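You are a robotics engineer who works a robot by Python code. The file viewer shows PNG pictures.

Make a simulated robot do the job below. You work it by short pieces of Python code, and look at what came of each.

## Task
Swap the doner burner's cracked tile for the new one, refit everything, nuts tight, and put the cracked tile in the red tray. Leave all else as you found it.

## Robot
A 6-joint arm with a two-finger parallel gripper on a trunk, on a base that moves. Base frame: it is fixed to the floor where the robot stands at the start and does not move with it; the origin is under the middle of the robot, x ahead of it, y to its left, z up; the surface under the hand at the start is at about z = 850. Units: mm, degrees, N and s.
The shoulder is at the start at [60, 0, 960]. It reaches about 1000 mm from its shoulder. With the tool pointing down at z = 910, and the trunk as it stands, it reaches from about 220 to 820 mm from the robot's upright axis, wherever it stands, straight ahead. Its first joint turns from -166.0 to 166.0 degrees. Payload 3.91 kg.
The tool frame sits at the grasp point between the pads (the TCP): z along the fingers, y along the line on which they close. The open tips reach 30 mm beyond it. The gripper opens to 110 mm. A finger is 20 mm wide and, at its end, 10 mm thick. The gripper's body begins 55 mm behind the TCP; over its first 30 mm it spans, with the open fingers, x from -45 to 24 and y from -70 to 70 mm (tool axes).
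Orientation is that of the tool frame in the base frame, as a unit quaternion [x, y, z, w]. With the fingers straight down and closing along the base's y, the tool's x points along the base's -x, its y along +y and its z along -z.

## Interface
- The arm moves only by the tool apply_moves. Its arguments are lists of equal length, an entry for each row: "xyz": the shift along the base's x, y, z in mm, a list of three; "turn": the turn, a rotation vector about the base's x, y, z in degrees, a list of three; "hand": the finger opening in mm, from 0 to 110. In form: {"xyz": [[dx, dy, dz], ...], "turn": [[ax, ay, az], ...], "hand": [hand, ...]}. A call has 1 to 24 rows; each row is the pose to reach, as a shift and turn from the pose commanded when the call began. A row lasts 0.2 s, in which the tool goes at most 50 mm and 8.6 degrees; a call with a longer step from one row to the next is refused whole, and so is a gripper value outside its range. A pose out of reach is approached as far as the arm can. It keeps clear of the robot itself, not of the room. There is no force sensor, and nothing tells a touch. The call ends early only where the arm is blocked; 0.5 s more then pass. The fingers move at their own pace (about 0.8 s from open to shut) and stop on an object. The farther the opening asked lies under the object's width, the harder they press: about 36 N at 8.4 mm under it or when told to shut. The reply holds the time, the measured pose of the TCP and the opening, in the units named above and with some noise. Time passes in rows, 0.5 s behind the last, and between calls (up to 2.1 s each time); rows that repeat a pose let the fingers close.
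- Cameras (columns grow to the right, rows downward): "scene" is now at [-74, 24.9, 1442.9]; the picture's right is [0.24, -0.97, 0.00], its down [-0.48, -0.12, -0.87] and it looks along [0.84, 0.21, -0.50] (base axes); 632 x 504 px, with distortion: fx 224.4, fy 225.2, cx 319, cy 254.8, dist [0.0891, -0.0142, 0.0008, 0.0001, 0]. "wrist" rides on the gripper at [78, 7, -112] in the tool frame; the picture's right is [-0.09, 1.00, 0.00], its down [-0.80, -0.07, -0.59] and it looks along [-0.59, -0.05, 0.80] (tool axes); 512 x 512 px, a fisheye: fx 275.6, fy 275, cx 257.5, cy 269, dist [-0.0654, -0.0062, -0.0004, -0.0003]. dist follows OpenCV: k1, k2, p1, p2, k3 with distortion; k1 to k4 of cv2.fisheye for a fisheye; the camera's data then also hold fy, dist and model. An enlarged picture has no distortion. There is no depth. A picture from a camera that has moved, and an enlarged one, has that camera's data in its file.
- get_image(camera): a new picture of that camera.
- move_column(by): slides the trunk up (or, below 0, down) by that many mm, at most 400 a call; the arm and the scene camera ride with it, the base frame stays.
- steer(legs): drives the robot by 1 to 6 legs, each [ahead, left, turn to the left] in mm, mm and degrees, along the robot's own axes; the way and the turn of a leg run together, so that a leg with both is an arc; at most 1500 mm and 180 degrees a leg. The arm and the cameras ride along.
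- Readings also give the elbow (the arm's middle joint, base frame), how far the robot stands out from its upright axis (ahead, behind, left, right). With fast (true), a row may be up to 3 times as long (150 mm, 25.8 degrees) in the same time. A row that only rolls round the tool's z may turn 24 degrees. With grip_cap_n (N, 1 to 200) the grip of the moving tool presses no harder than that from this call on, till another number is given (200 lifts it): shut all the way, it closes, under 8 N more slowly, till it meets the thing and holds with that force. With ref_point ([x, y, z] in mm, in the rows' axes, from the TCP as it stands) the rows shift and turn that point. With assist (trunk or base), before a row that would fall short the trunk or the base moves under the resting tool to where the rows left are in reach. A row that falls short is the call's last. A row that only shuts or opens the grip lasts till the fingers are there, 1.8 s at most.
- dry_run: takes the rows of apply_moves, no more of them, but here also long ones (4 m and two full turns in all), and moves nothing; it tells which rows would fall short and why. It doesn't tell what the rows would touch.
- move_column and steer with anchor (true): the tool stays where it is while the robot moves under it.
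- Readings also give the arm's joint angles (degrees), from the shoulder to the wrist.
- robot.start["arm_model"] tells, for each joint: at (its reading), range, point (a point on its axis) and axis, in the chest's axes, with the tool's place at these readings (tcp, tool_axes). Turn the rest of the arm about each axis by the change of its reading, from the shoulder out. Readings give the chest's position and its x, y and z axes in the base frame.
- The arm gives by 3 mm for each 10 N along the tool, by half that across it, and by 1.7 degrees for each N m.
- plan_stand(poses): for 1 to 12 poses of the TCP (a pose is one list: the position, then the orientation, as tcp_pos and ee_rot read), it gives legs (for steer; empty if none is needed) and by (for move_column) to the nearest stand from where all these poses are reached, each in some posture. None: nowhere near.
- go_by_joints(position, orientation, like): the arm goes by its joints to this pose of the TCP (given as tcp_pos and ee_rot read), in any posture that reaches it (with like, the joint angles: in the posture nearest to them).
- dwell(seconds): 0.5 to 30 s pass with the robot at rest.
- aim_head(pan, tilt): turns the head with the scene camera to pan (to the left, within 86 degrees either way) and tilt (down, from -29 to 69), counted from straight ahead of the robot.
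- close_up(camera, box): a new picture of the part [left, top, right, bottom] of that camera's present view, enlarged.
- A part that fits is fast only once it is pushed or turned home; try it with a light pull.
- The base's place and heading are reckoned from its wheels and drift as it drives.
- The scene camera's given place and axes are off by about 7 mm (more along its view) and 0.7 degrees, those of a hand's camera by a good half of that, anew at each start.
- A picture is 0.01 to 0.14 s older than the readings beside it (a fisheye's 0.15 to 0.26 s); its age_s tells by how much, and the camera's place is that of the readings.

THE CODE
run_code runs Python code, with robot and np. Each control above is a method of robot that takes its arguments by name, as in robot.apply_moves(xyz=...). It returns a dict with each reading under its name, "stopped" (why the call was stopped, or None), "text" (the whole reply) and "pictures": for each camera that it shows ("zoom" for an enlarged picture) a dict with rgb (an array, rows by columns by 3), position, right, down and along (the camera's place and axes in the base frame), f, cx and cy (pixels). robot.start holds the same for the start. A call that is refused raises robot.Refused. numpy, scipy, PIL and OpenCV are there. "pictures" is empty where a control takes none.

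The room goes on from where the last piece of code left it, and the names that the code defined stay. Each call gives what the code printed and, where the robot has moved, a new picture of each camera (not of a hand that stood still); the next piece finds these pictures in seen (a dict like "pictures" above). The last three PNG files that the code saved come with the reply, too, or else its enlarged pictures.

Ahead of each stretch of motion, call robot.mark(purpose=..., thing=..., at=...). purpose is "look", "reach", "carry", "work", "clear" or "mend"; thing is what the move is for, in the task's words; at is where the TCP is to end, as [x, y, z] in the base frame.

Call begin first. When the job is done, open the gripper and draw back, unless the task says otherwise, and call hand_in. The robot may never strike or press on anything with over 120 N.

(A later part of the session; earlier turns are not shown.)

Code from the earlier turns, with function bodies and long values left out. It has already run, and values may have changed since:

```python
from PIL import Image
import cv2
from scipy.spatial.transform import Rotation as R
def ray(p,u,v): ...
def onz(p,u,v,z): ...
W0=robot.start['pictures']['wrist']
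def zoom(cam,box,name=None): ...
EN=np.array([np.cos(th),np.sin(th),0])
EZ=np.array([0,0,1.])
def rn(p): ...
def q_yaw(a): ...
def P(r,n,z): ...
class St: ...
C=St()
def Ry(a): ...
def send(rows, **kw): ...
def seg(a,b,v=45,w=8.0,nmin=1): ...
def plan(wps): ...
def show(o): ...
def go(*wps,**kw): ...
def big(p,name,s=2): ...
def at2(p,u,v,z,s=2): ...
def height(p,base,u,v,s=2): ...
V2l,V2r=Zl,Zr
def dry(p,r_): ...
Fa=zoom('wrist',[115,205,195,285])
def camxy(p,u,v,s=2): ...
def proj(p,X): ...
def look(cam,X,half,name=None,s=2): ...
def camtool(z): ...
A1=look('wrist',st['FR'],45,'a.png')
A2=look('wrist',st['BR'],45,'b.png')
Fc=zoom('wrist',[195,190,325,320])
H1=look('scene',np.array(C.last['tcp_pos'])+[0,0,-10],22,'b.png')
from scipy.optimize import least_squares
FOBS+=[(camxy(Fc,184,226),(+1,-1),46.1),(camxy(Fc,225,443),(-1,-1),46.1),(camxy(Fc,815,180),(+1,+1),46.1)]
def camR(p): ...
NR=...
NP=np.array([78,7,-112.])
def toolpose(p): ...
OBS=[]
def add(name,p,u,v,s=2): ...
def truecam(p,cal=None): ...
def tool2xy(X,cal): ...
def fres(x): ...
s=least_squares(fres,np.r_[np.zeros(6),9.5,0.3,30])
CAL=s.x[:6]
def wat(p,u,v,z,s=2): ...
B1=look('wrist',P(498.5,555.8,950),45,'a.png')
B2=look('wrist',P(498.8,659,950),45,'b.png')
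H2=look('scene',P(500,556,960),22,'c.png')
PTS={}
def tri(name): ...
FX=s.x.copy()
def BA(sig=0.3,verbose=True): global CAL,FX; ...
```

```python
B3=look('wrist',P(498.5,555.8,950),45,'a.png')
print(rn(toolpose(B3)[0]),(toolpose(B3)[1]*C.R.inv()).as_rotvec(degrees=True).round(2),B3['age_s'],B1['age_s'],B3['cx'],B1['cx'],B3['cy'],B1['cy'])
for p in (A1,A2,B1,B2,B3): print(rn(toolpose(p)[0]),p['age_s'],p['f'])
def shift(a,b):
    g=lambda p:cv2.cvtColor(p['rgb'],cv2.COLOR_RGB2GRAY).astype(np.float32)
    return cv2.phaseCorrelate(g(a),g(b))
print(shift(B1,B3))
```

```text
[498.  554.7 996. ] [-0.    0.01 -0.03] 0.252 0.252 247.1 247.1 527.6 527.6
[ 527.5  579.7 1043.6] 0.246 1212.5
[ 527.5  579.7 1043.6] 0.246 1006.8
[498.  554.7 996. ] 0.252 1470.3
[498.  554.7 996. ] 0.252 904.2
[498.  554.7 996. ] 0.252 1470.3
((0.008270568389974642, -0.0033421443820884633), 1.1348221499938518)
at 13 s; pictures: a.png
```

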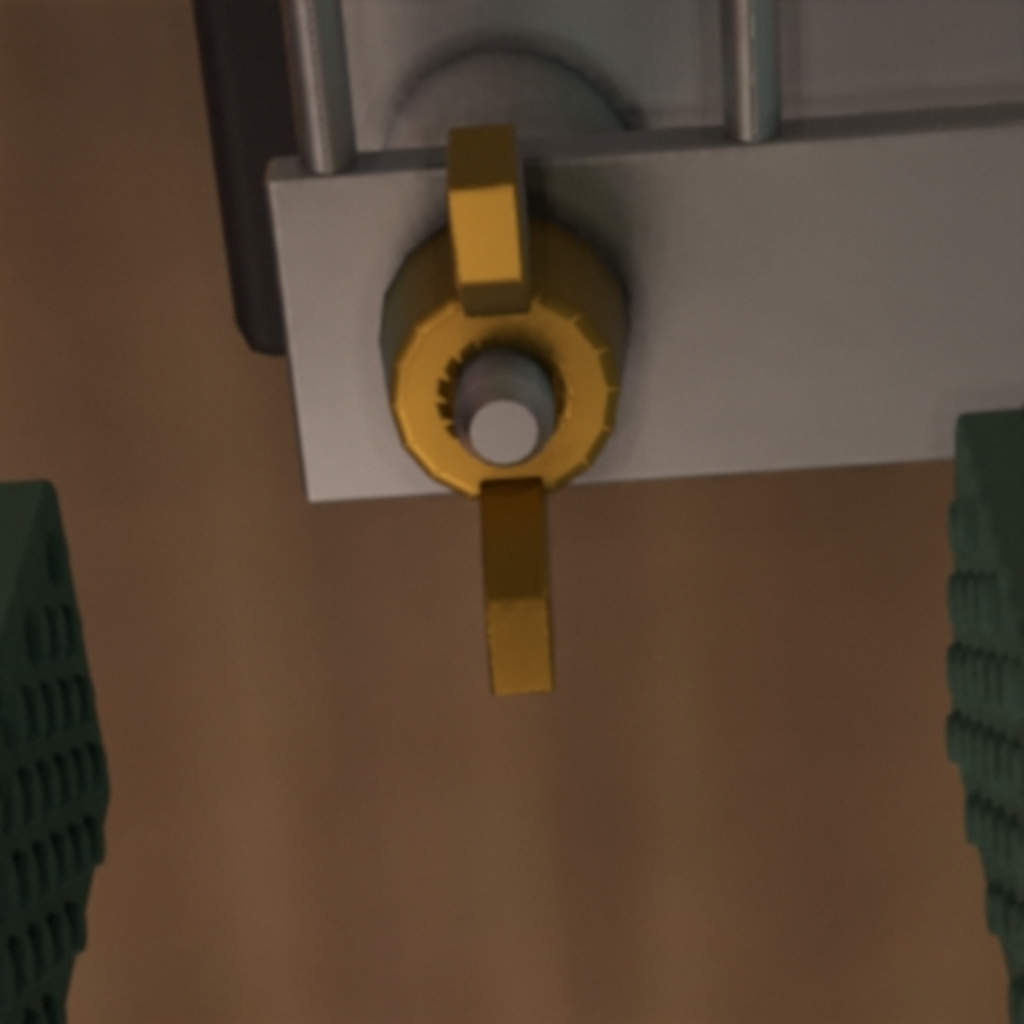

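```python
o=robot.dwell(seconds=0.5);C.last=o;show(o)
B3=look('wrist',P(498.5,555.8,950),45,'a.png');B4=look('wrist',P(498.8,659,950),45,'b.png')
print(rn(toolpose(B3)[0]),(toolpose(B3)[1]*C.R.inv()).as_rotvec(degrees=True).round(2),B3['age_s'],B3['cx'],B3['cy'])
```

```text
t 13.5 tcp [499.4 555.8 997.7] cmd [ 501.  556. 1000.] rot err [-0.1  0.   0. ] w 46.1 J [-75.1, -3.3, 0.0, 115.6, 0.1, 67.7, 125.6] stop None
[498.  554.8 996.3] [ 0.07  0.08 -0.03] 0.231 247.1 527.6
at 14 s; pictures: scene, wrist, a.png, b.png
```

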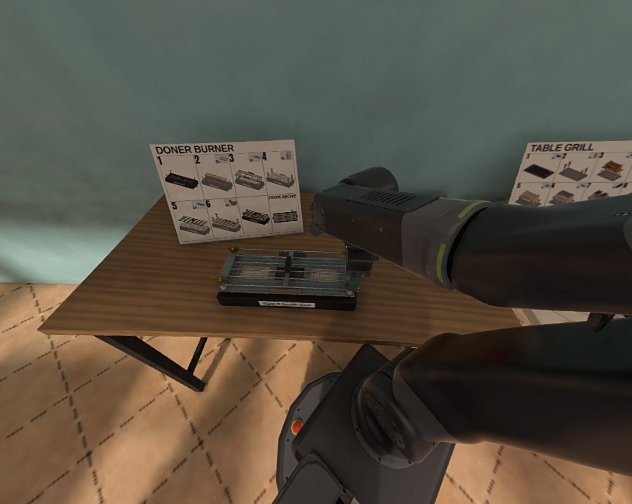

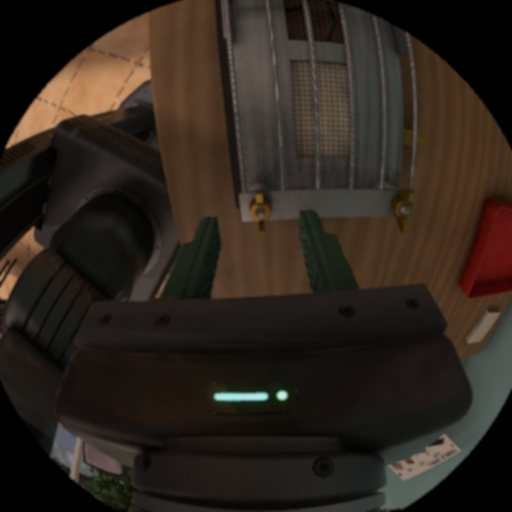

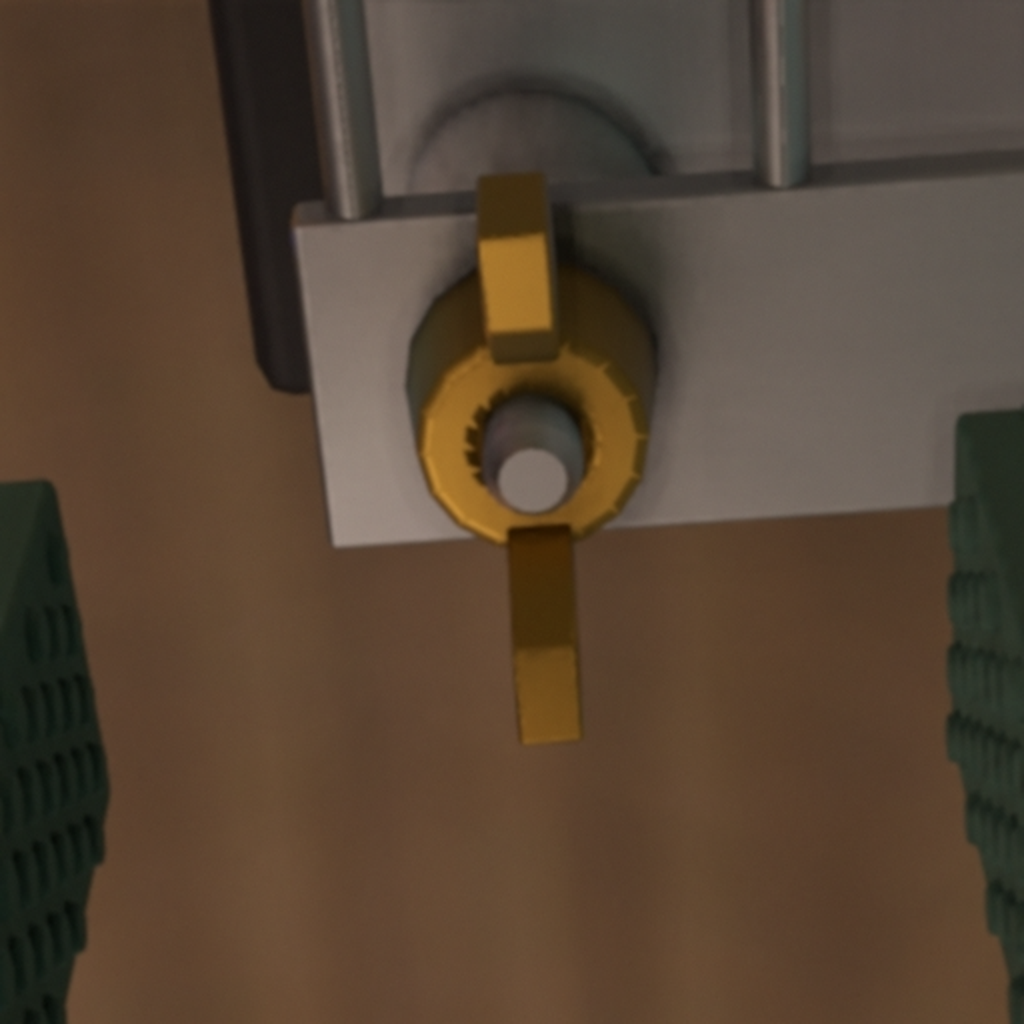

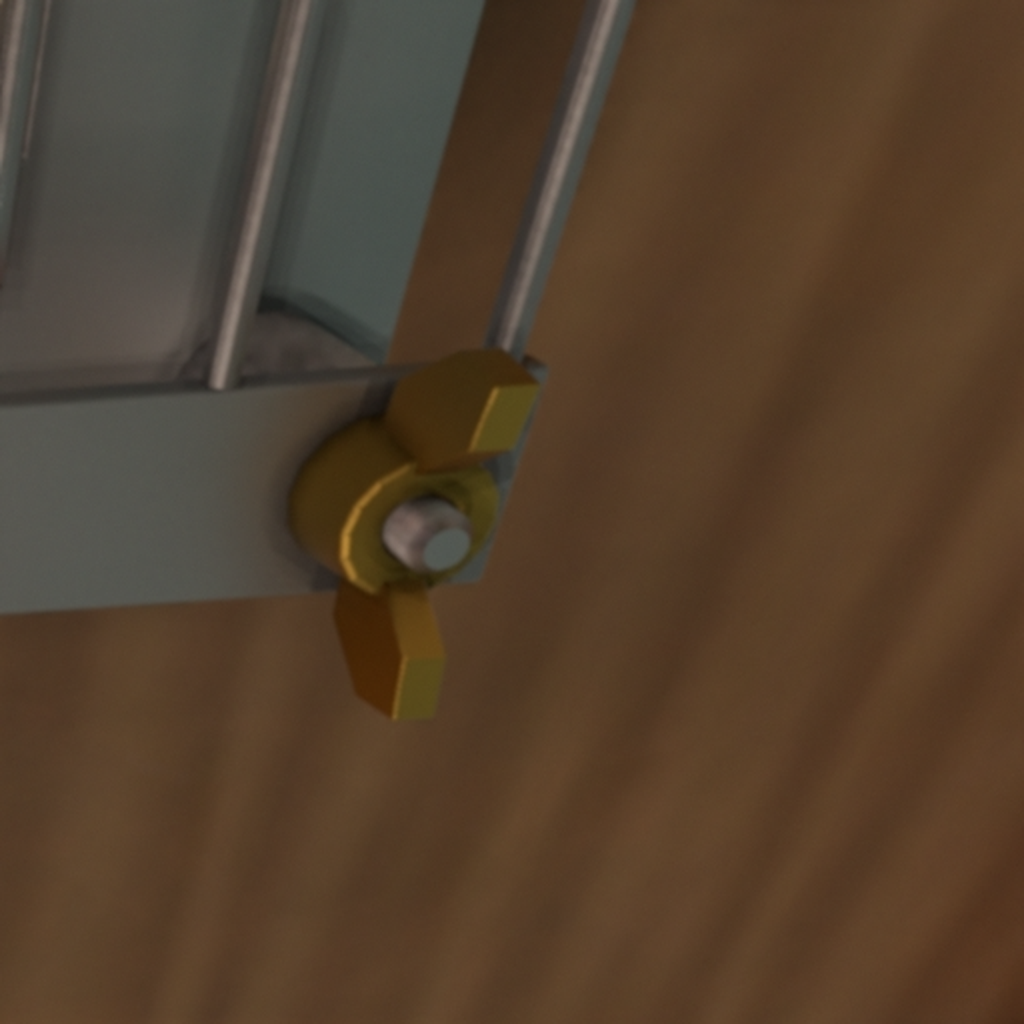

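```python
OBS.clear();CAL=s.x[:6].copy();FX=s.x.copy()
add('FR',B3,533,480);add('BR',B4,447,548)
add('gFRo',B3,333,548);add('gFRi',B3,294,226);add('gBRo',B4,483,581);add('gBRi',B4,547,370)
t,Rt=toolpose(A1);Xf=t+Rt.apply([9.5,23.7,30])
print('pred',(proj(H1,Xf)+.5)*2-.5,'obs (527,474)')
def hray(p,u,v,s=2): return ray(p,(u+.5)/s-.5,(v+.5)/s-.5)
d=hray(H1,527,474);o_=H1['position'];e=Xf-o_;dh=e-d*(e@d);print('head shift',rn(dh))
def tri2(rays):
    A=np.zeros((3,3));b=np.zeros(3)
    for o,d in rays:
        d=d/np.linalg.norm(d);M=np.eye(3)-np.outer(d,d);A+=M;b+=M@o
    X=np.linalg.solve(A,b);return X,[round(float(np.linalg.norm(np.cross(X-o,d/np.linalg.norm(d)))),2) for o,d in rays]
def wray(p,u,v,s=2):
    o,Rc=truecam(p);return o,Rc.apply(np.r_[camxy(p,u,v,s),1])
for nm,w,h in [('FR',wray(B3,533,480),(V2r,990,595)),('BR',wray(B4,447,548),(V2r,968,163)),('BR',wray(B4,447,548),(H1,266,469)),('gFRo',wray(B3,333,548),(V2r,1047,709)),('gFRi',wray(B3,294,226),(V2r,925,706))]:
    X,e=tri2([w,(h[0]['position']+dh,hray(*h))]);print(nm,rn(X),e)
for z in (945,950,955): print(z,rn(wat(B3,533,480,z)),rn(wat(B4,447,548,z)),np.linalg.norm(wat(B3,533,480,z)-wat(B4,447,548,z)),np.linalg.norm(at2(V2r,990,595,z)-at2(V2r,968,163,z)))
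```

```text
pred [501.47694458 476.24917489] obs (527,474)
head shift [-2.6  0.1 -0.5]
FR [497.9 556.  951.5] [0.53, 0.53]
BR [498.7 660.4 951. ] [0.75, 0.75]
BR [498.9 660.7 950.7] [0.85, 0.85]
gFRo [508.8 542.4 936.6] [0.6, 0.6]
gFRi [487.3 542.4 936.3] [0.48, 0.48]
945 [500.5 555.7 945. ] [501.  663.5 945. ] 107.83364622005085 106.0290157188178
950 [498.1 555.8 950. ] [498.6 660.3 950. ] 104.54210614069677 104.89791890082313
955 [495.8 555.9 955. ] [496.2 657.2 955. ] 101.25056606134268 103.76682208282853
at 14 s; pictures: none, as the robot has not moved
```

```python
def plan(wps,ease_in=True,ease_out=True):
    cur=(C.p,C.R,C.h);nodes=[cur];cost=[0.]
    for w in wps:
        nx=(np.array(w.get('p',cur[0]),float),w.get('R',cur[1]),w.get('h',cur[2]))
        ang=np.degrees((nx[1]*cur[1].inv()).magnitude())
        cost.append(cost[-1]+max(np.linalg.norm(nx[0]-cur[0])/w.get('v',46),ang/w.get('w',8.2),w.get('n',1e-6)));nodes.append(nx);cur=nx
    L=cost[-1];a=[0.55] if ease_in else [];b=[0.55,0.15,0.015] if ease_out else []
    k=max(0,int(np.ceil(L-sum(a)-sum(b)-1e-9)));sp=np.array(a+[1.]*k+b)
    if len(sp)==0: sp=np.array([1.])
    ss=np.cumsum(sp)/sp.sum()*L;rows=[]
    for s1 in ss:
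        i=int(np.clip(np.searchsorted(cost,s1-1e-9)-1,0,len(nodes)-2));t=np.clip((s1-cost[i])/(cost[i+1]-cost[i]),0,1)
        (p0,r0,h0),(p1,r1,h1)=nodes[i],nodes[i+1]
        rows.append((p0+(p1-p0)*t,R.from_rotvec((r1*r0.inv()).as_rotvec()*t)*r0,h0+(h1-h0)*t))
    return rows
def now():
    p=robot.get_image(camera='wrist')['pictures']['wrist'];t,Rt=toolpose(p);C.t,C.Rt=t,Rt;C.off=t-C.p
    o=C.last;print('t',o['time'],'tool',rn(t),'off',rn(C.off),'rot err',(Rt*C.R.inv()).as_rotvec(degrees=True).round(2),'w',o['width'],'j7',o['joint angles'][6],'chest z',o['chest position'][2],o['stopped'] or '')
    return t
def go(*wps,**kw):
    o=send(plan(wps),**kw);now();return o
HD=dh
o=go(dict(p=P(501,557,971.8),v=15))
D1=look('wrist',P(498,555.8,946),45,'a.png');D2=look('wrist',P(498.8,660,946),45,'b.png')
H3=look('scene',P(500,556,945),16,'c.png')
```

```text
t 14.9 tool [500.5 555.4 969.5] off [-0.5 -1.6 -2.3] rot err [0.08 0.17 0.01] w 46.1 j7 125.4 chest z 959.9
at 15 s; pictures: scene, wrist, a.png, b.png, c.png
```

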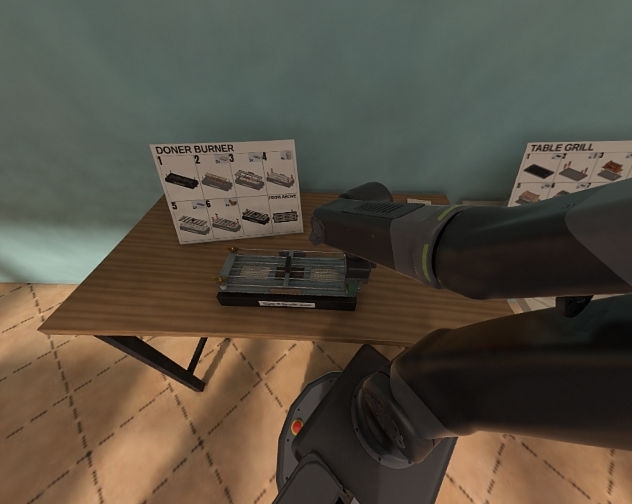

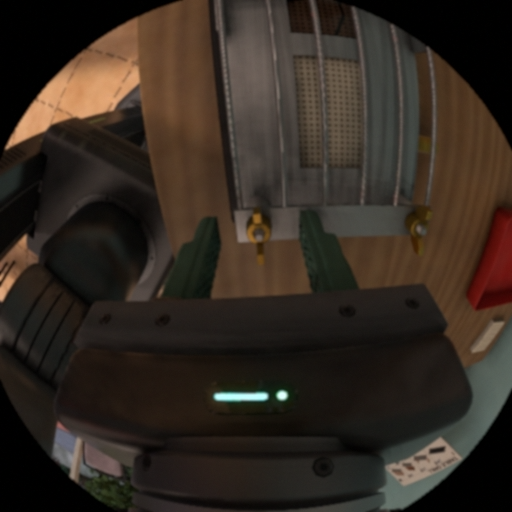

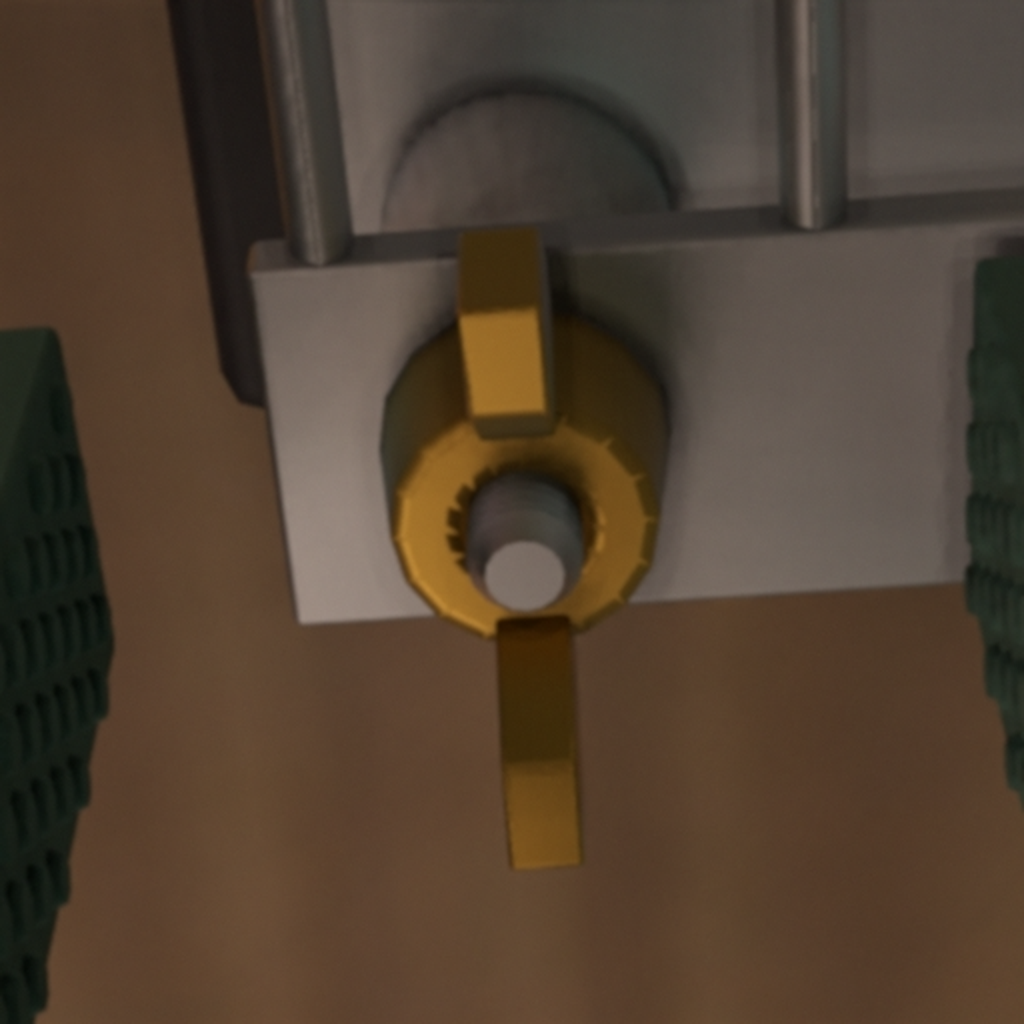

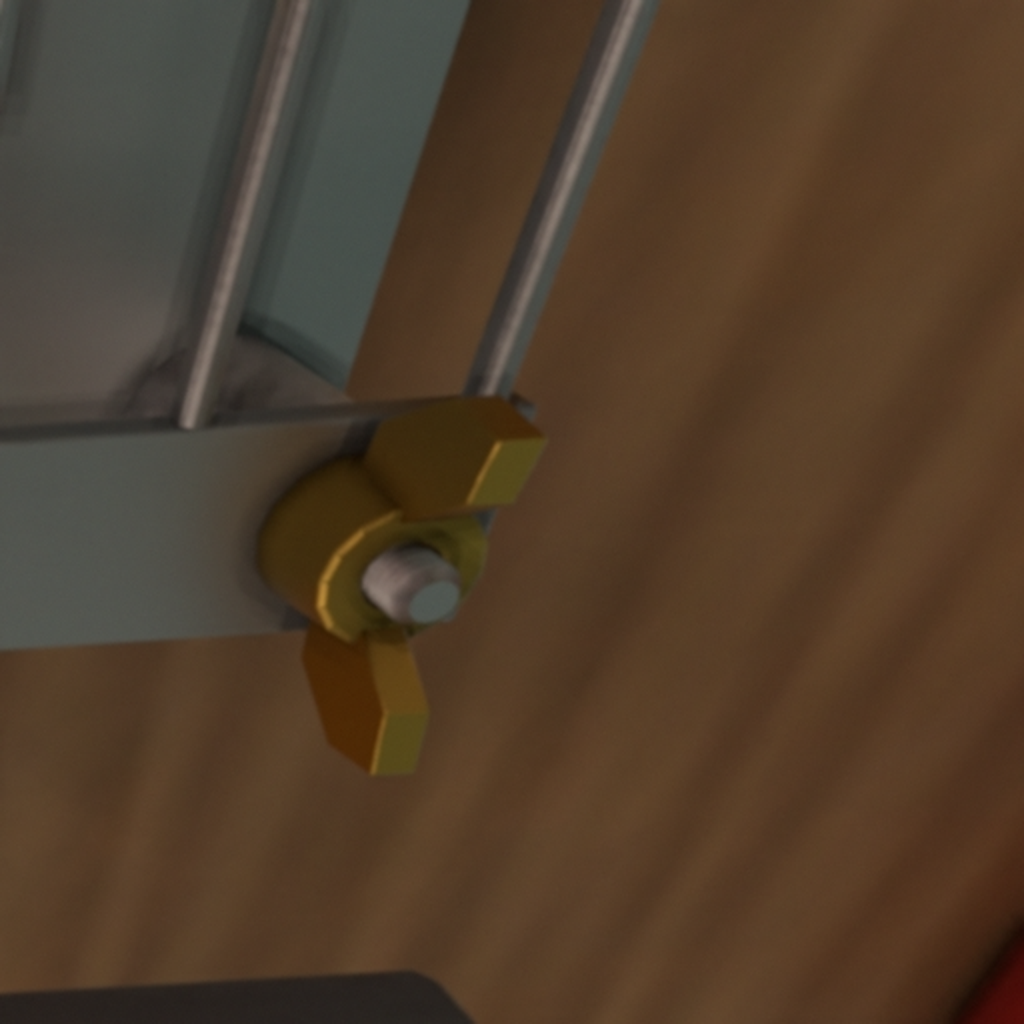

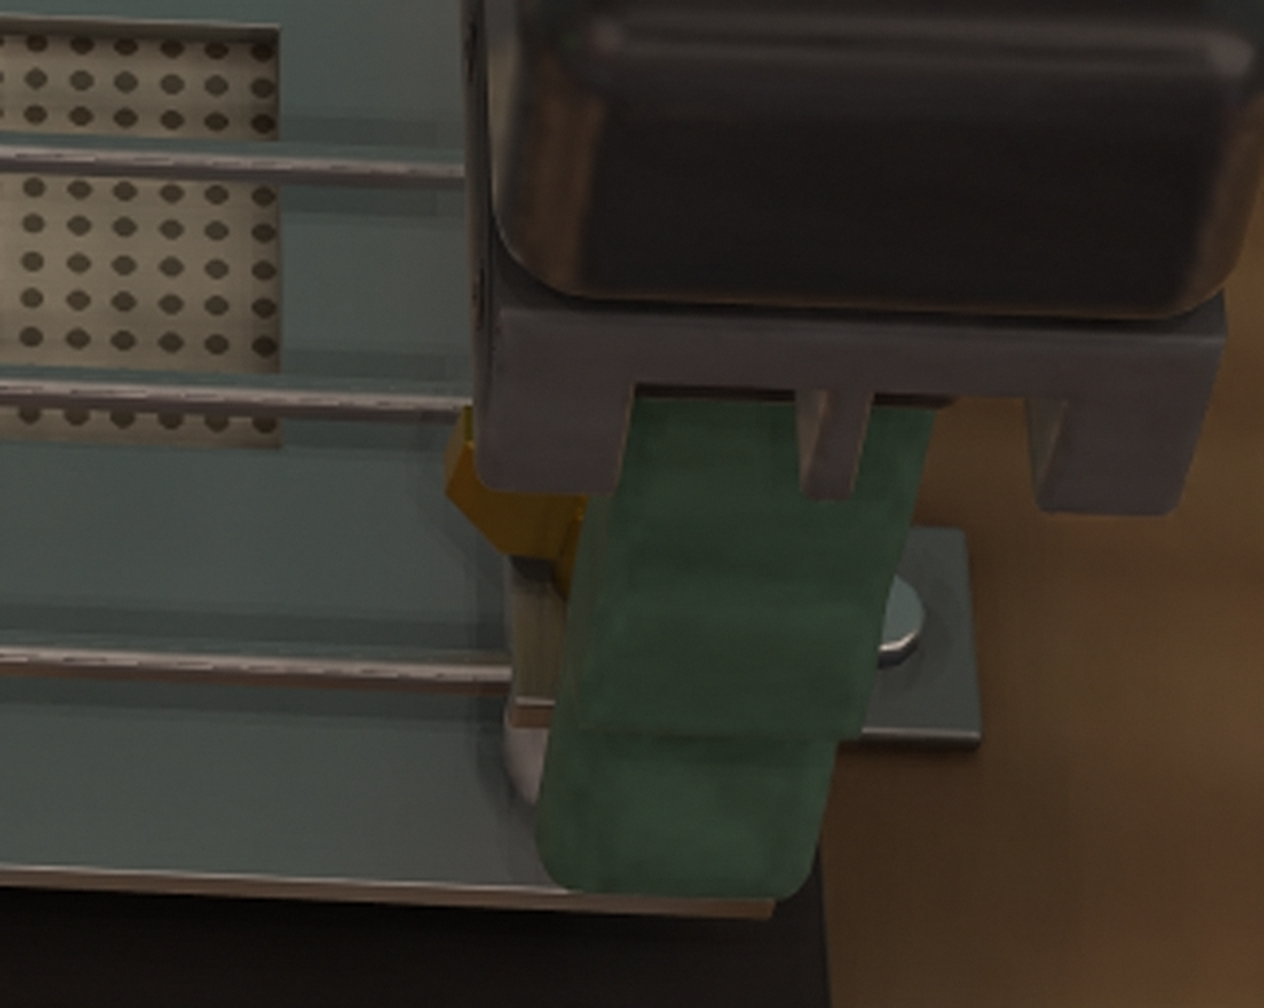

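```python
add('FR',D1,525,576);add('BR',D2,434,601);add('gFRo',D1,298,625);add('gFRi',D1,251,273)
print(rn(wat(D1,525,576,950.5)),rn(wat(D2,434,601,950.5)),rn(wat(D1,298,625,936)),rn(wat(D1,251,273,936)))
print(rn(wat(B3,533,480,950.5)),rn(wat(B4,447,548,950.5)),rn(wat(B3,333,548,936)),rn(wat(B3,294,226,936)))
for n_ in ['FR','BR','gFRo','gFRi']: print(n_,rn(tri(n_)))
print(C.last['text'])
```

```text
[501.2 555.1 950.5] [501.6 659.5 950.5] [511.7 541.4 936. ] [490.2 541.6 936. ]
[497.9 555.8 950.5] [498.3 660.  950.5] [508.5 542.1 936. ] [487.  542.2 936. ]
FR [482.4 556.6 983.2]
BR [493.8 651.7 962.1]
gFRo [492.2 545.6 968.8]
gFRi [471.4 546.8 978.2]
time: 14.9
tcp_pos: [746.2, -31.8, 971.3]
ee_rot: [0.427, 0.904, -0.001, 0.0]
width: 46.1
joint angles: [-74.9, -0.5, 0.0, 118.5, 0.1, 62.1, 125.4]
elbow: [611.9, -300.8, 1390.9]
joints allow a turn about the tool's z of: [40.0, -290.0]
trunk travel left (down, up): [-375.0, 165.0]
robot x, y, heading: [563.1, -251.0, 0.1]
stands out: [280.0, 280.0, 306.0, 280.0]
chest position: [561.7, -248.5, 959.9]
chest axes: [[1.0, -0.0003, 0.0003], [0.0003, 1.0, -0.0004], [-0.0003, 0.0004, 1.0]]
head pan, tilt: [42.0, 48.0]
at 15 s; pictures: none, as the robot has not moved
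```

```python
AM=robot.start['arm_model']
def fk(o):
    J=np.array(o['joint angles'])-np.array(AM['at']);p=np.array(AM['tcp']);Rr=R.identity()
    for i in range(6,-1,-1):
        ax=np.array(AM['axis'][i])
        if np.linalg.norm(ax)==0: continue
        Q=R.from_rotvec(ax/np.linalg.norm(ax)*J[i],degrees=True);pt=np.array(AM['point'][i]);p=pt+Q.apply(p-pt);Rr=Q*Rr
    return np.array(o['chest position'])+np.array(o['chest axes']).T@p
for nm,p in [('A',A1),('B1',B1),('B3',B3),('D',D1)]:
    print(nm,'cmd',rn(p['cmd'][0]),'tcp',rn(np.array(p['read']['tcp_pos'])),'fk',rn(fk(p['read'])),'camtool',rn(toolpose(p)[0]),'cam',rn(p['position']),p['along'])
for nm,p in [('H1',H1),('H2',H2),('H3',H3),('V2r',V2r)]: print(nm,rn(p['position']),p['along'],p['right'])
```

```text
A cmd [ 530.  580. 1045.] tcp [ 527.7  580.8 1045.1] fk [ 528.6  578.6 1045.3] camtool [ 527.5  579.7 1043.6] cam [ 449.6  586.6 1155.7] [ 0.3354 -0.491  -0.804 ]
B1 cmd [ 501.  556. 1000.] tcp [499.3 555.8 997.5] fk [500.5 552.9 998.4] camtool [498.  554.7 996. ] cam [ 420.   561.8 1108. ] [ 0.335  -0.492  -0.8036]
B3 cmd [ 501.  556. 1000.] tcp [499.4 555.8 997.7] fk [500.3 553.4 998.8] camtool [498.  554.8 996.3] cam [ 420.2  561.9 1108.4] [ 0.334  -0.4911 -0.8046]
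D cmd [501.  557.  971.8] tcp [498.2 556.4 971.3] fk [500.6 554.5 971.6] camtool [500.5 555.4 969.5] cam [ 422.9  562.5 1081.7] [ 0.3331 -0.4905 -0.8052]
H1 [ 436.4  229.2 1413.6] [ 0.4977  0.4473 -0.7431] [ 6.688e-01 -7.435e-01  4.000e-04]
H2 [ 436.3  229.3 1413.6] [ 0.4978  0.4473 -0.7431] [ 6.688e-01 -7.435e-01  5.000e-04]
H3 [ 436.3  229.3 1413.6] [ 0.4977  0.4473 -0.7431] [ 6.688e-01 -7.435e-01  5.000e-04]
V2r [ 437.8  229.2 1413.7] [ 0.4974  0.4479 -0.743 ] [ 6.687e-01 -7.436e-01 -6.000e-04]
at 15 s; pictures: none, as the robot has not moved
```

```python
o=robot.dwell(seconds=0.5);C.last=o
D3=look('wrist',P(498,555.8,946),45)
p=D3;print('cmd',rn(p['cmd'][0]),'tcp',rn(np.array(p['read']['tcp_pos'])),'fk',rn(fk(p['read'])),'camtool',rn(toolpose(p)[0]),'cam',rn(p['position']),p['along'],o['joint angles'])
print(D1['cx'],D1['cy'],D1['f'],D3['cx'],D3['cy'],D3['f'],shift(D1,D3));big(D3,'a.png')
```

```text
cmd [501.  557.  971.8] tcp [498.2 556.4 971.4] fk [500.6 554.5 971.6] camtool [500.5 555.4 969.5] cam [ 422.9  562.5 1081.7] [ 0.3331 -0.4905 -0.8052] [-74.9, -0.5, 0.0, 118.5, 0.1, 62.1, 125.5]
252.8 456.4 1496.6 252.8 456.4 1496.6 ((0.09976149209816754, 0.05669199250647239), 0.141724637709558)
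at 15 s; pictures: scene, wrist, a.png
```

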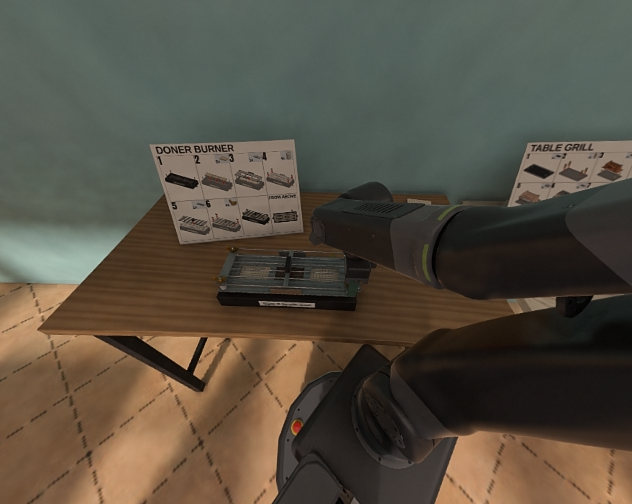

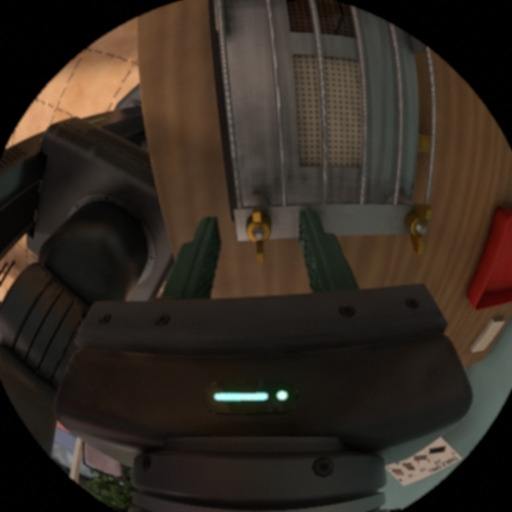

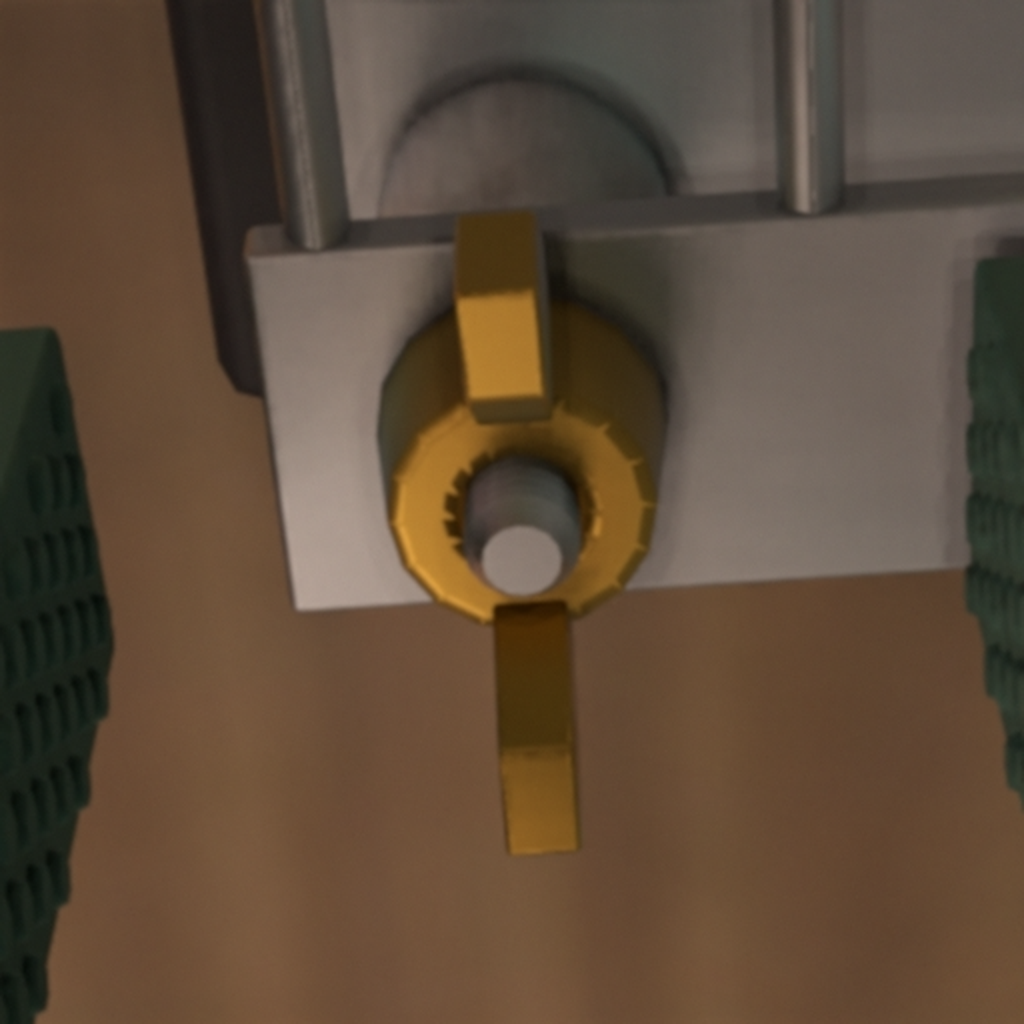

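```python
def tray_(p,u,v,s=2):
    return NP+CAL[:3],(NR*R.from_rotvec(CAL[3:6],degrees=True)).apply(np.r_[camxy(p,u,v,s),1])
def intool(p,u,v,zt,s=2):
    o,d=tray_(p,u,v,s);return o+d*(zt-o[2])/d[2]
def nz(p,u,v):
    d=hray(p,u,v);return np.array([d@EN,d[2]])/np.hypot(d@EN,d[2])
o2=np.array([H1['position']@EN,H1['position'][2]])
cross=lambda a,b:a[0]*b[1]-a[1]*b[0]
tA=np.array([579.7,1043.6]);far=tA+[23.7,-30]
e0=cross(nz(H1,527,474),far-o2);print('head bias',e0)
near=tA+[-23-8,-30]; e1=cross(nz(H1,675,903),near-o2)-e0;print('near tip silhouette offset',e1)
tD=np.array([555.4,969.5]);near=tD+[-31,-30];e2=cross(nz(H3,690,895),near-o2)-e1;print('bias in H3',e2)
for zt in (31,33,35,37):
    g=intool(D3,247,257,zt);G=tD+[g[1],-zt];print(zt,g.round(1),cross(nz(H3,512,703),G-o2)-e2, 'stud',intool(D3,521,560,zt-14.7).round(1))
```

```text
head bias -0.29953468645226167
near tip silhouette offset 1.7711832024798468
bias in H3 -1.3861838539566804
31 [ 12.2 -13.5  31. ] 1.7298615344008965 stud [ 1.8 -0.3 16.3]
33 [ 11.4 -13.8  33. ] 0.41347917939853573 stud [ 0.6 -0.4 18.3]
35 [ 10.5 -14.1  35. ] -0.902903175603825 stud [-0.5 -0.5 20.3]
37 [  9.6 -14.3  37. ] -2.219285530606186 stud [-1.7 -0.5 22.3]
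at 15 s; pictures: none, as the robot has not moved
```

```python
def now():
    o=C.last;C.fk=fk(o)
    print('t',o['time'],'cmd',rn(C.p),'yaw',round(C.yaw(),1),'fk-cmd',rn(C.fk-C.p),'tcp-cmd',rn(np.array(o['tcp_pos'])-C.p),'rot',(R.from_quat(o['ee_rot'])*C.R.inv()).as_rotvec(degrees=True).round(1),'w',o['width'],'j7',o['joint angles'][6],'cz',o['chest position'][2],o['stopped'] or '')
C.yaw=lambda:float(np.degrees((C.R*R.from_quat([0,1,0,0]).inv()).as_rotvec()[2]))
def grip(h,**kw):
    o=send([(C.p,C.R,h)],**kw);now();return o
def turnrows(dy,dz=0,step=23,p0=None,R0=None,h=None,h1=None):
    p0=C.p if p0 is None else p0;R0=C.R if R0 is None else R0;h=C.h if h is None else h
    L=abs(dy)/step;a=[0.5];b=[0.5,0.1];k=max(0,int(np.ceil(L-1.1)));sp=np.array(a+[1.]*k+b);ts=np.cumsum(sp)/sp.sum()
    return [(p0+EZ*dz*t,R.from_euler('z',dy*t,degrees=True)*R0,h) for t in ts]
def turn(dy,dz=0,step=23,**kw):
    if dz: kw['fast']=True
    o=send(turnrows(dy,dz,step),**kw);now();return o
def wz(name=None,box=(215,185,305,275),s=2):
    z=zoom('wrist',box);z['read']=C.last;z['cmd']=(C.p.copy(),C.R)
    if name: big(z,name,s)
    return z
robot.mark(purpose='work',thing='front right wing nut',at=P(501,556.7,970.3).tolist())
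send([(P(501,556.7,970.3),C.R,36)]);grip(4)
E1=wz('a.png')
turn(180,step=18)
E2=wz('b.png');H4=look('scene',P(500,556,945),16,'c.png')
```

```text
t 17.0 cmd [501.  556.7 970.3] yaw -50.6 fk-cmd [-1.  -1.8  0.5] tcp-cmd [-3.1 -1.2 -0.1] rot [-0.1  0.   0. ] w 13.5 j7 125.6 cz 959.9 
t 19.7 cmd [501.  556.7 970.3] yaw 129.4 fk-cmd [-1.4 -2.2  0.9] tcp-cmd [-1.8 -0.5  0. ] rot [-0.1  0.  -0.1] w 13.4 j7 -54.5 cz 959.9
at 20 s; pictures: scene, wrist, a.png, b.png, c.png
```

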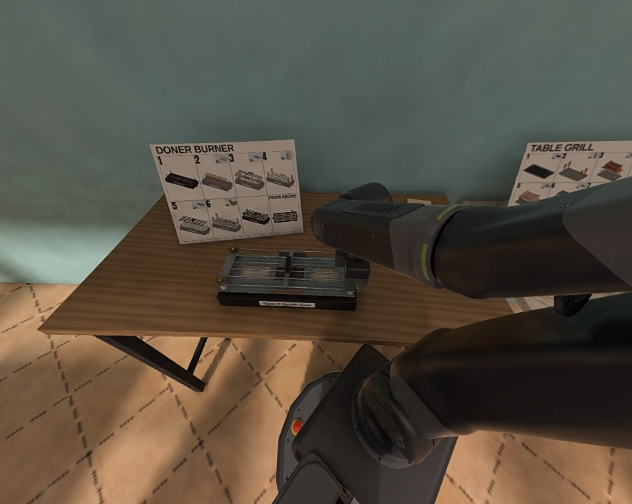

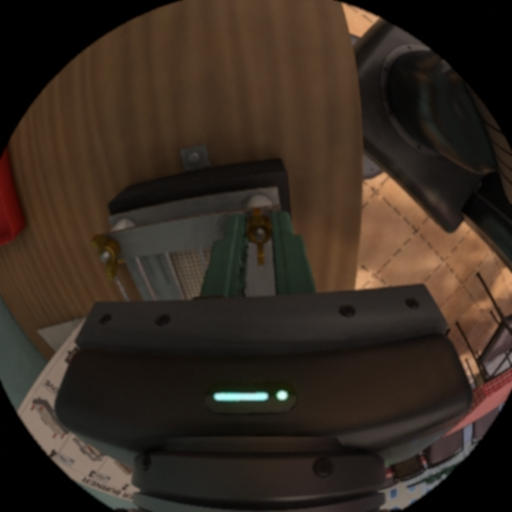

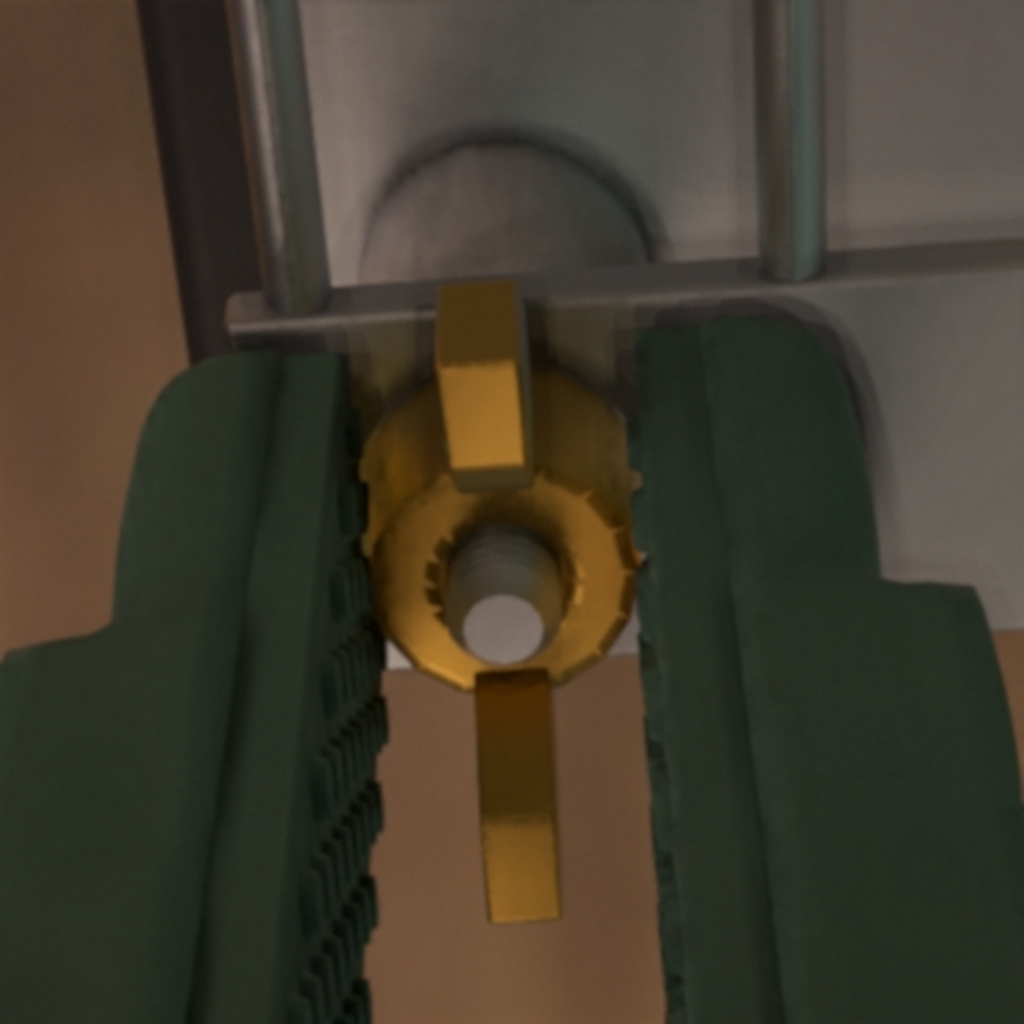

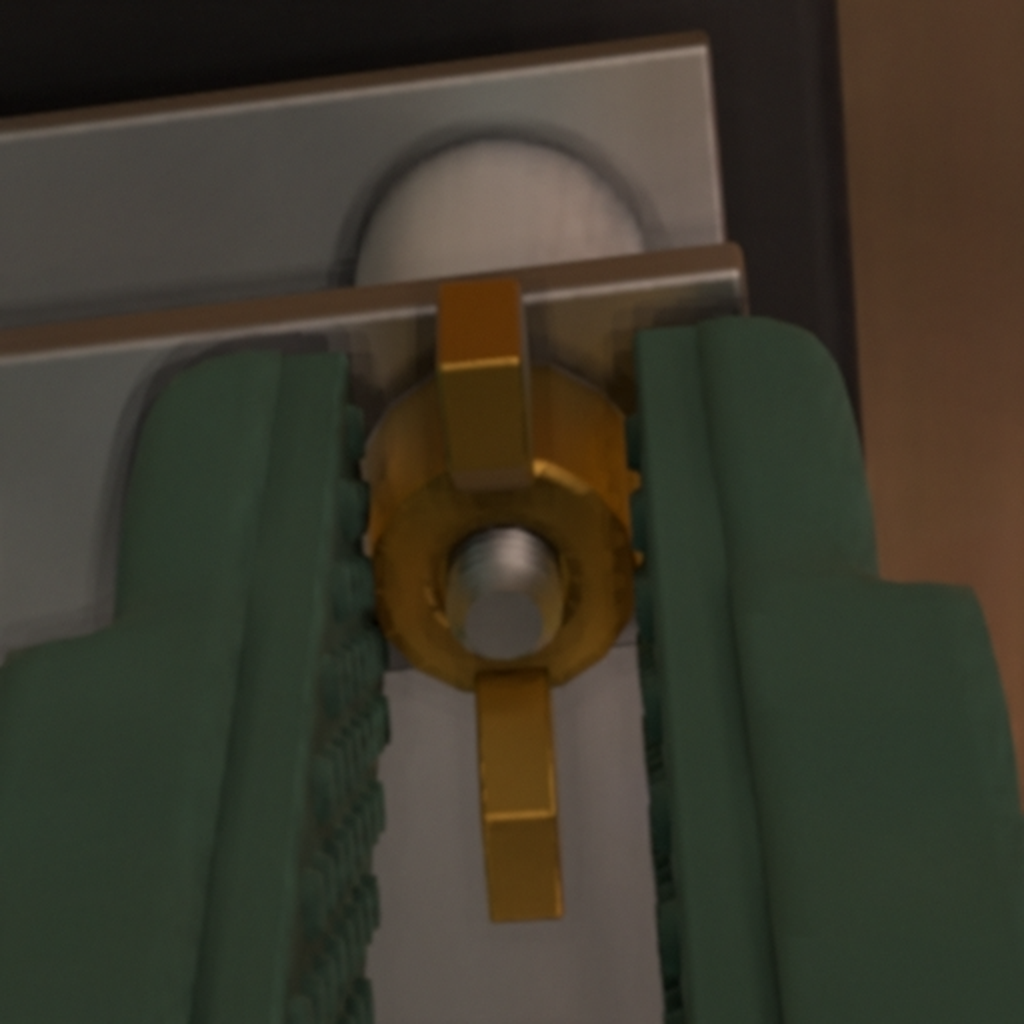

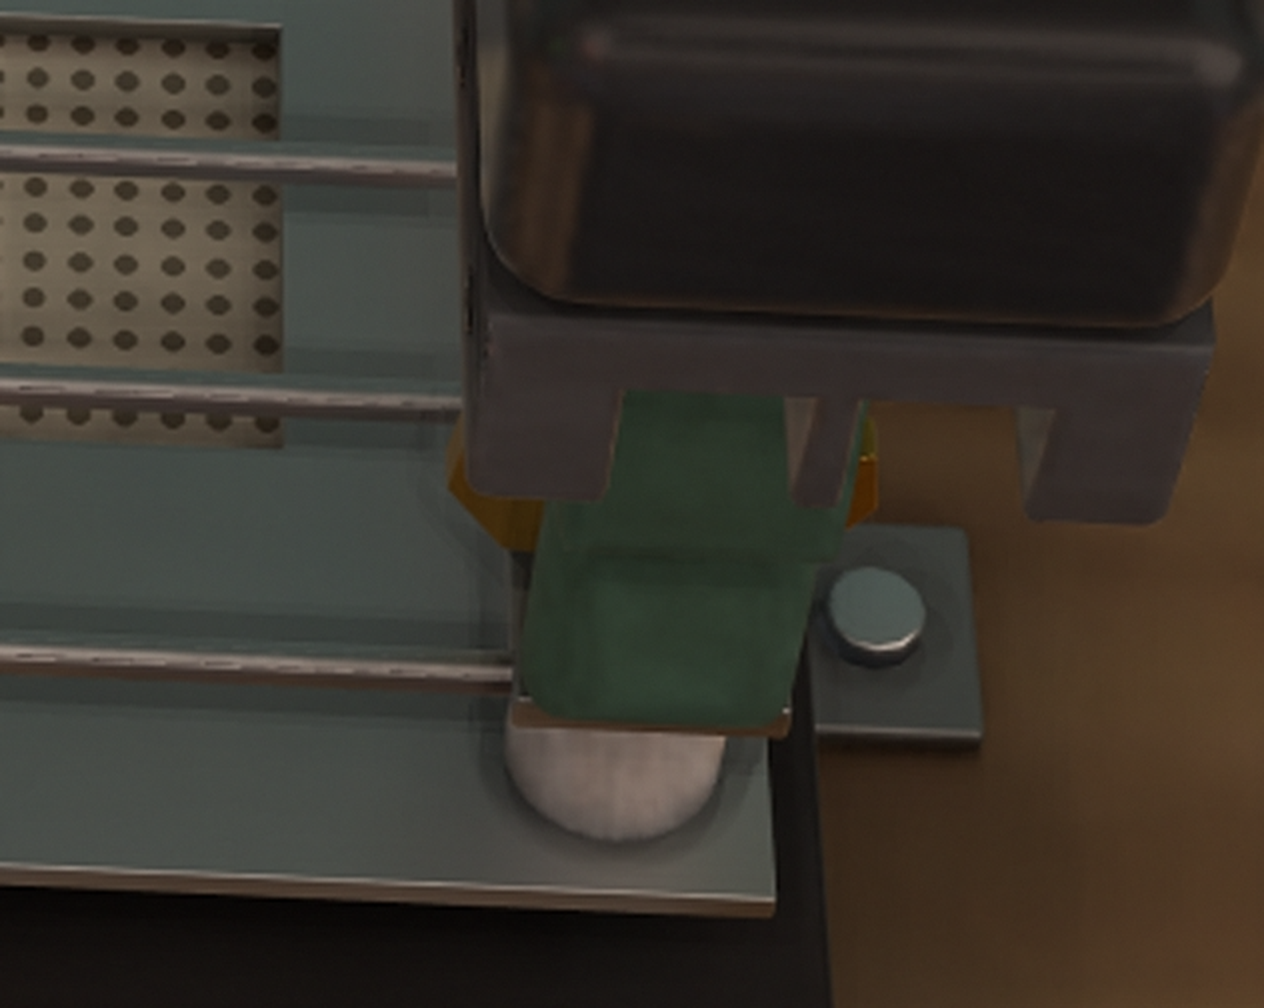

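```python
def cycle(p_grip,dy,dz,back=None,open_=42,step=23):
    back=-dy if back is None else back
    rows=[(C.p,C.R,open_)]
    rb=turnrows(back,0,24,h=open_);n=len(rb)
    rows+=[(C.p+(p_grip-C.p)*min(1,(i+1)/(n-2)),r_,h) for i,(_,r_,h) in enumerate(rb)]
    R1=rows[-1][1];rows+=[(p_grip,R1,4)]
    rows+=turnrows(dy,dz,step,p0=p_grip,R0=R1,h=4)
    o=send(rows,fast=True);now();return o
G={'FR':P(501,556.7,970.3)}
cycle(G['FR']+EZ*0.5,180,2.0)
E3=wz('a.png')
```

```text
t 25.3 cmd [501.  556.7 972.8] yaw 129.4 fk-cmd [-1.2 -2.  -0.5] tcp-cmd [-2.4  0.1 -0.5] rot [ 0.1  0.2 -0.2] w 13.4 j7 -54.6 cz 959.9
at 25 s; pictures: scene, wrist, a.png
```

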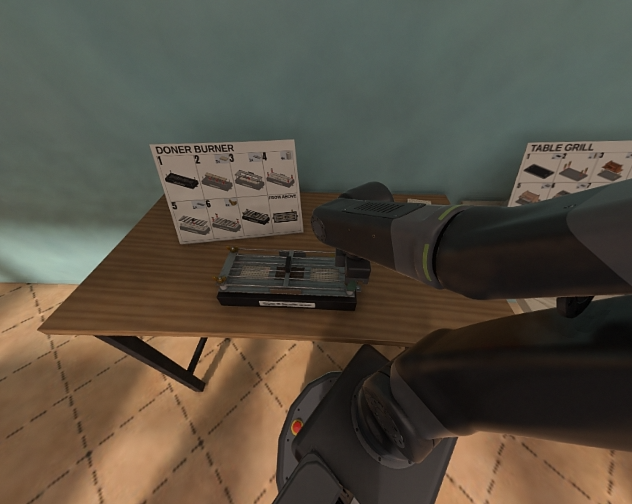

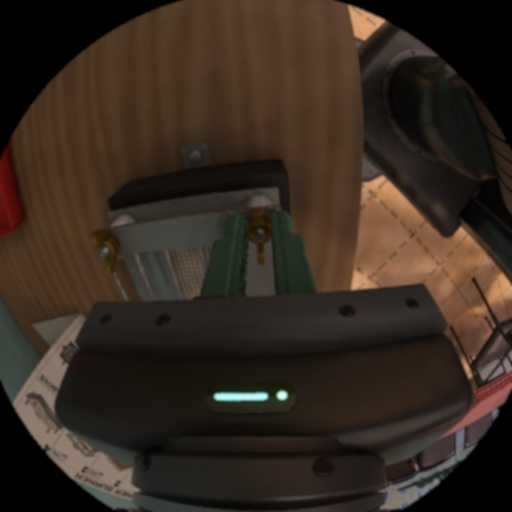

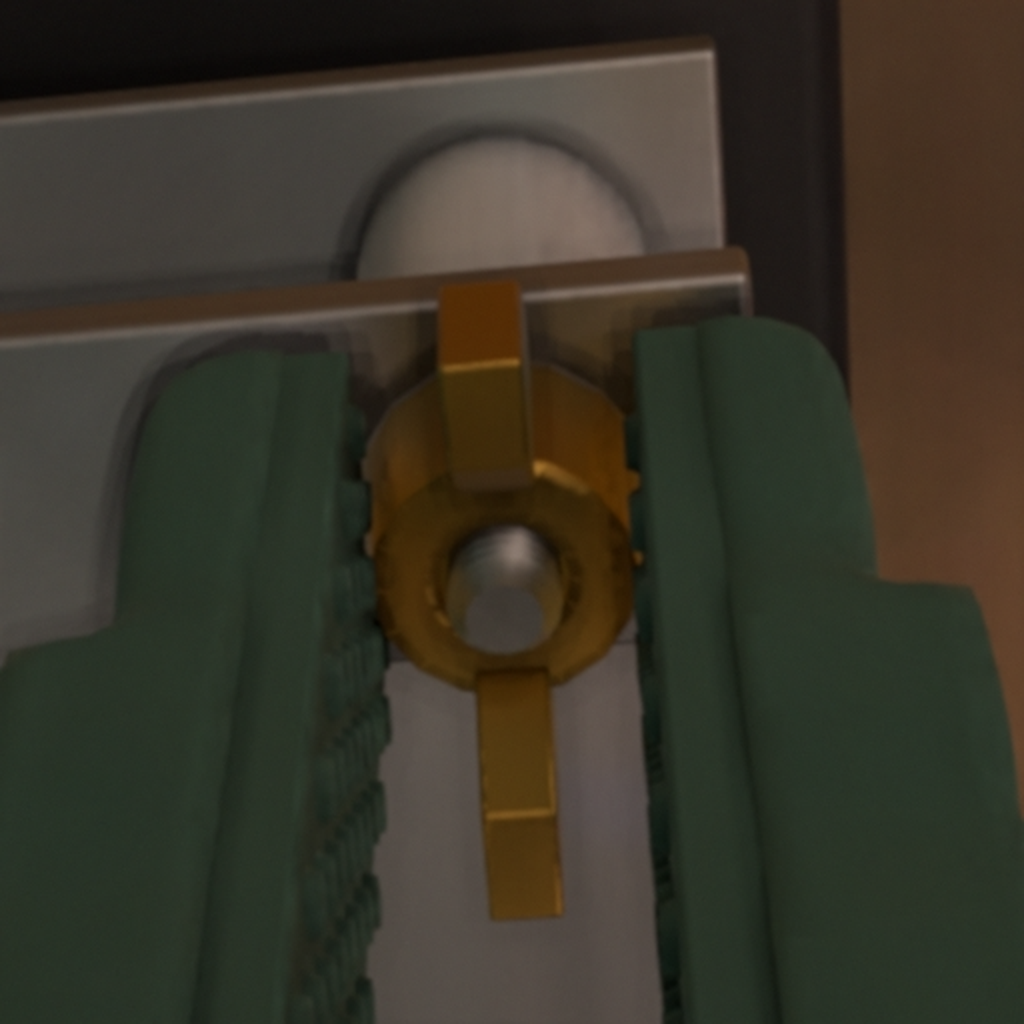

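```python
k=2;ims=[]
def tile_(ims,name,cols=3):
    h,w=ims[0].shape[:2];rows=(len(ims)+cols-1)//cols;M=np.zeros((h*rows,w*min(cols,len(ims)),3),np.uint8)
    for i,im in enumerate(ims): M[i//cols*h:(i//cols+1)*h,i%cols*w:(i%cols+1)*w]=im
    Image.fromarray(M).save(name)
for i in range(4):
    cycle(G['FR']+EZ*0.5*k,180,2.2);k+=1
    ims.append(wz(box=(235,205,285,255))['rgb'])
    if (C.fk-C.p)[2]>0.2: print('free at',k);break
tile_(ims,'a.png',2)
```

```text
t 30.9 cmd [501.  556.7 973.5] yaw 129.4 fk-cmd [-1.7 -1.9 -1.4] tcp-cmd [-2.4 -1.7 -1.9] rot [ 0.   0.1 -0.1] w 13.4 j7 -54.4 cz 959.9 
t 36.5 cmd [501.  556.7 974. ] yaw 129.4 fk-cmd [-1.4 -2.3 -1.8] tcp-cmd [-2.1 -1.8 -2.4] rot [ 0.2  0.1 -0.1] w 13.5 j7 -54.5 cz 959.8 
t 42.2 cmd [501.  556.7 974.5] yaw 129.4 fk-cmd [-1.4 -2.1 -2.2] tcp-cmd [-2.1 -1.8 -2.8] rot [ 0.1 -0.   0.1] w 13.6 j7 -54.5 cz 959.8 
t 47.8 cmd [501.  556.7 975. ] yaw 129.4 fk-cmd [-1.1 -2.6 -2.5] tcp-cmd [-2.7 -1.5 -2.7] rot [0.3 0.  0. ] w 13.5 j7 -54.8 cz 959.8
at 48 s; pictures: scene, wrist, a.png
```

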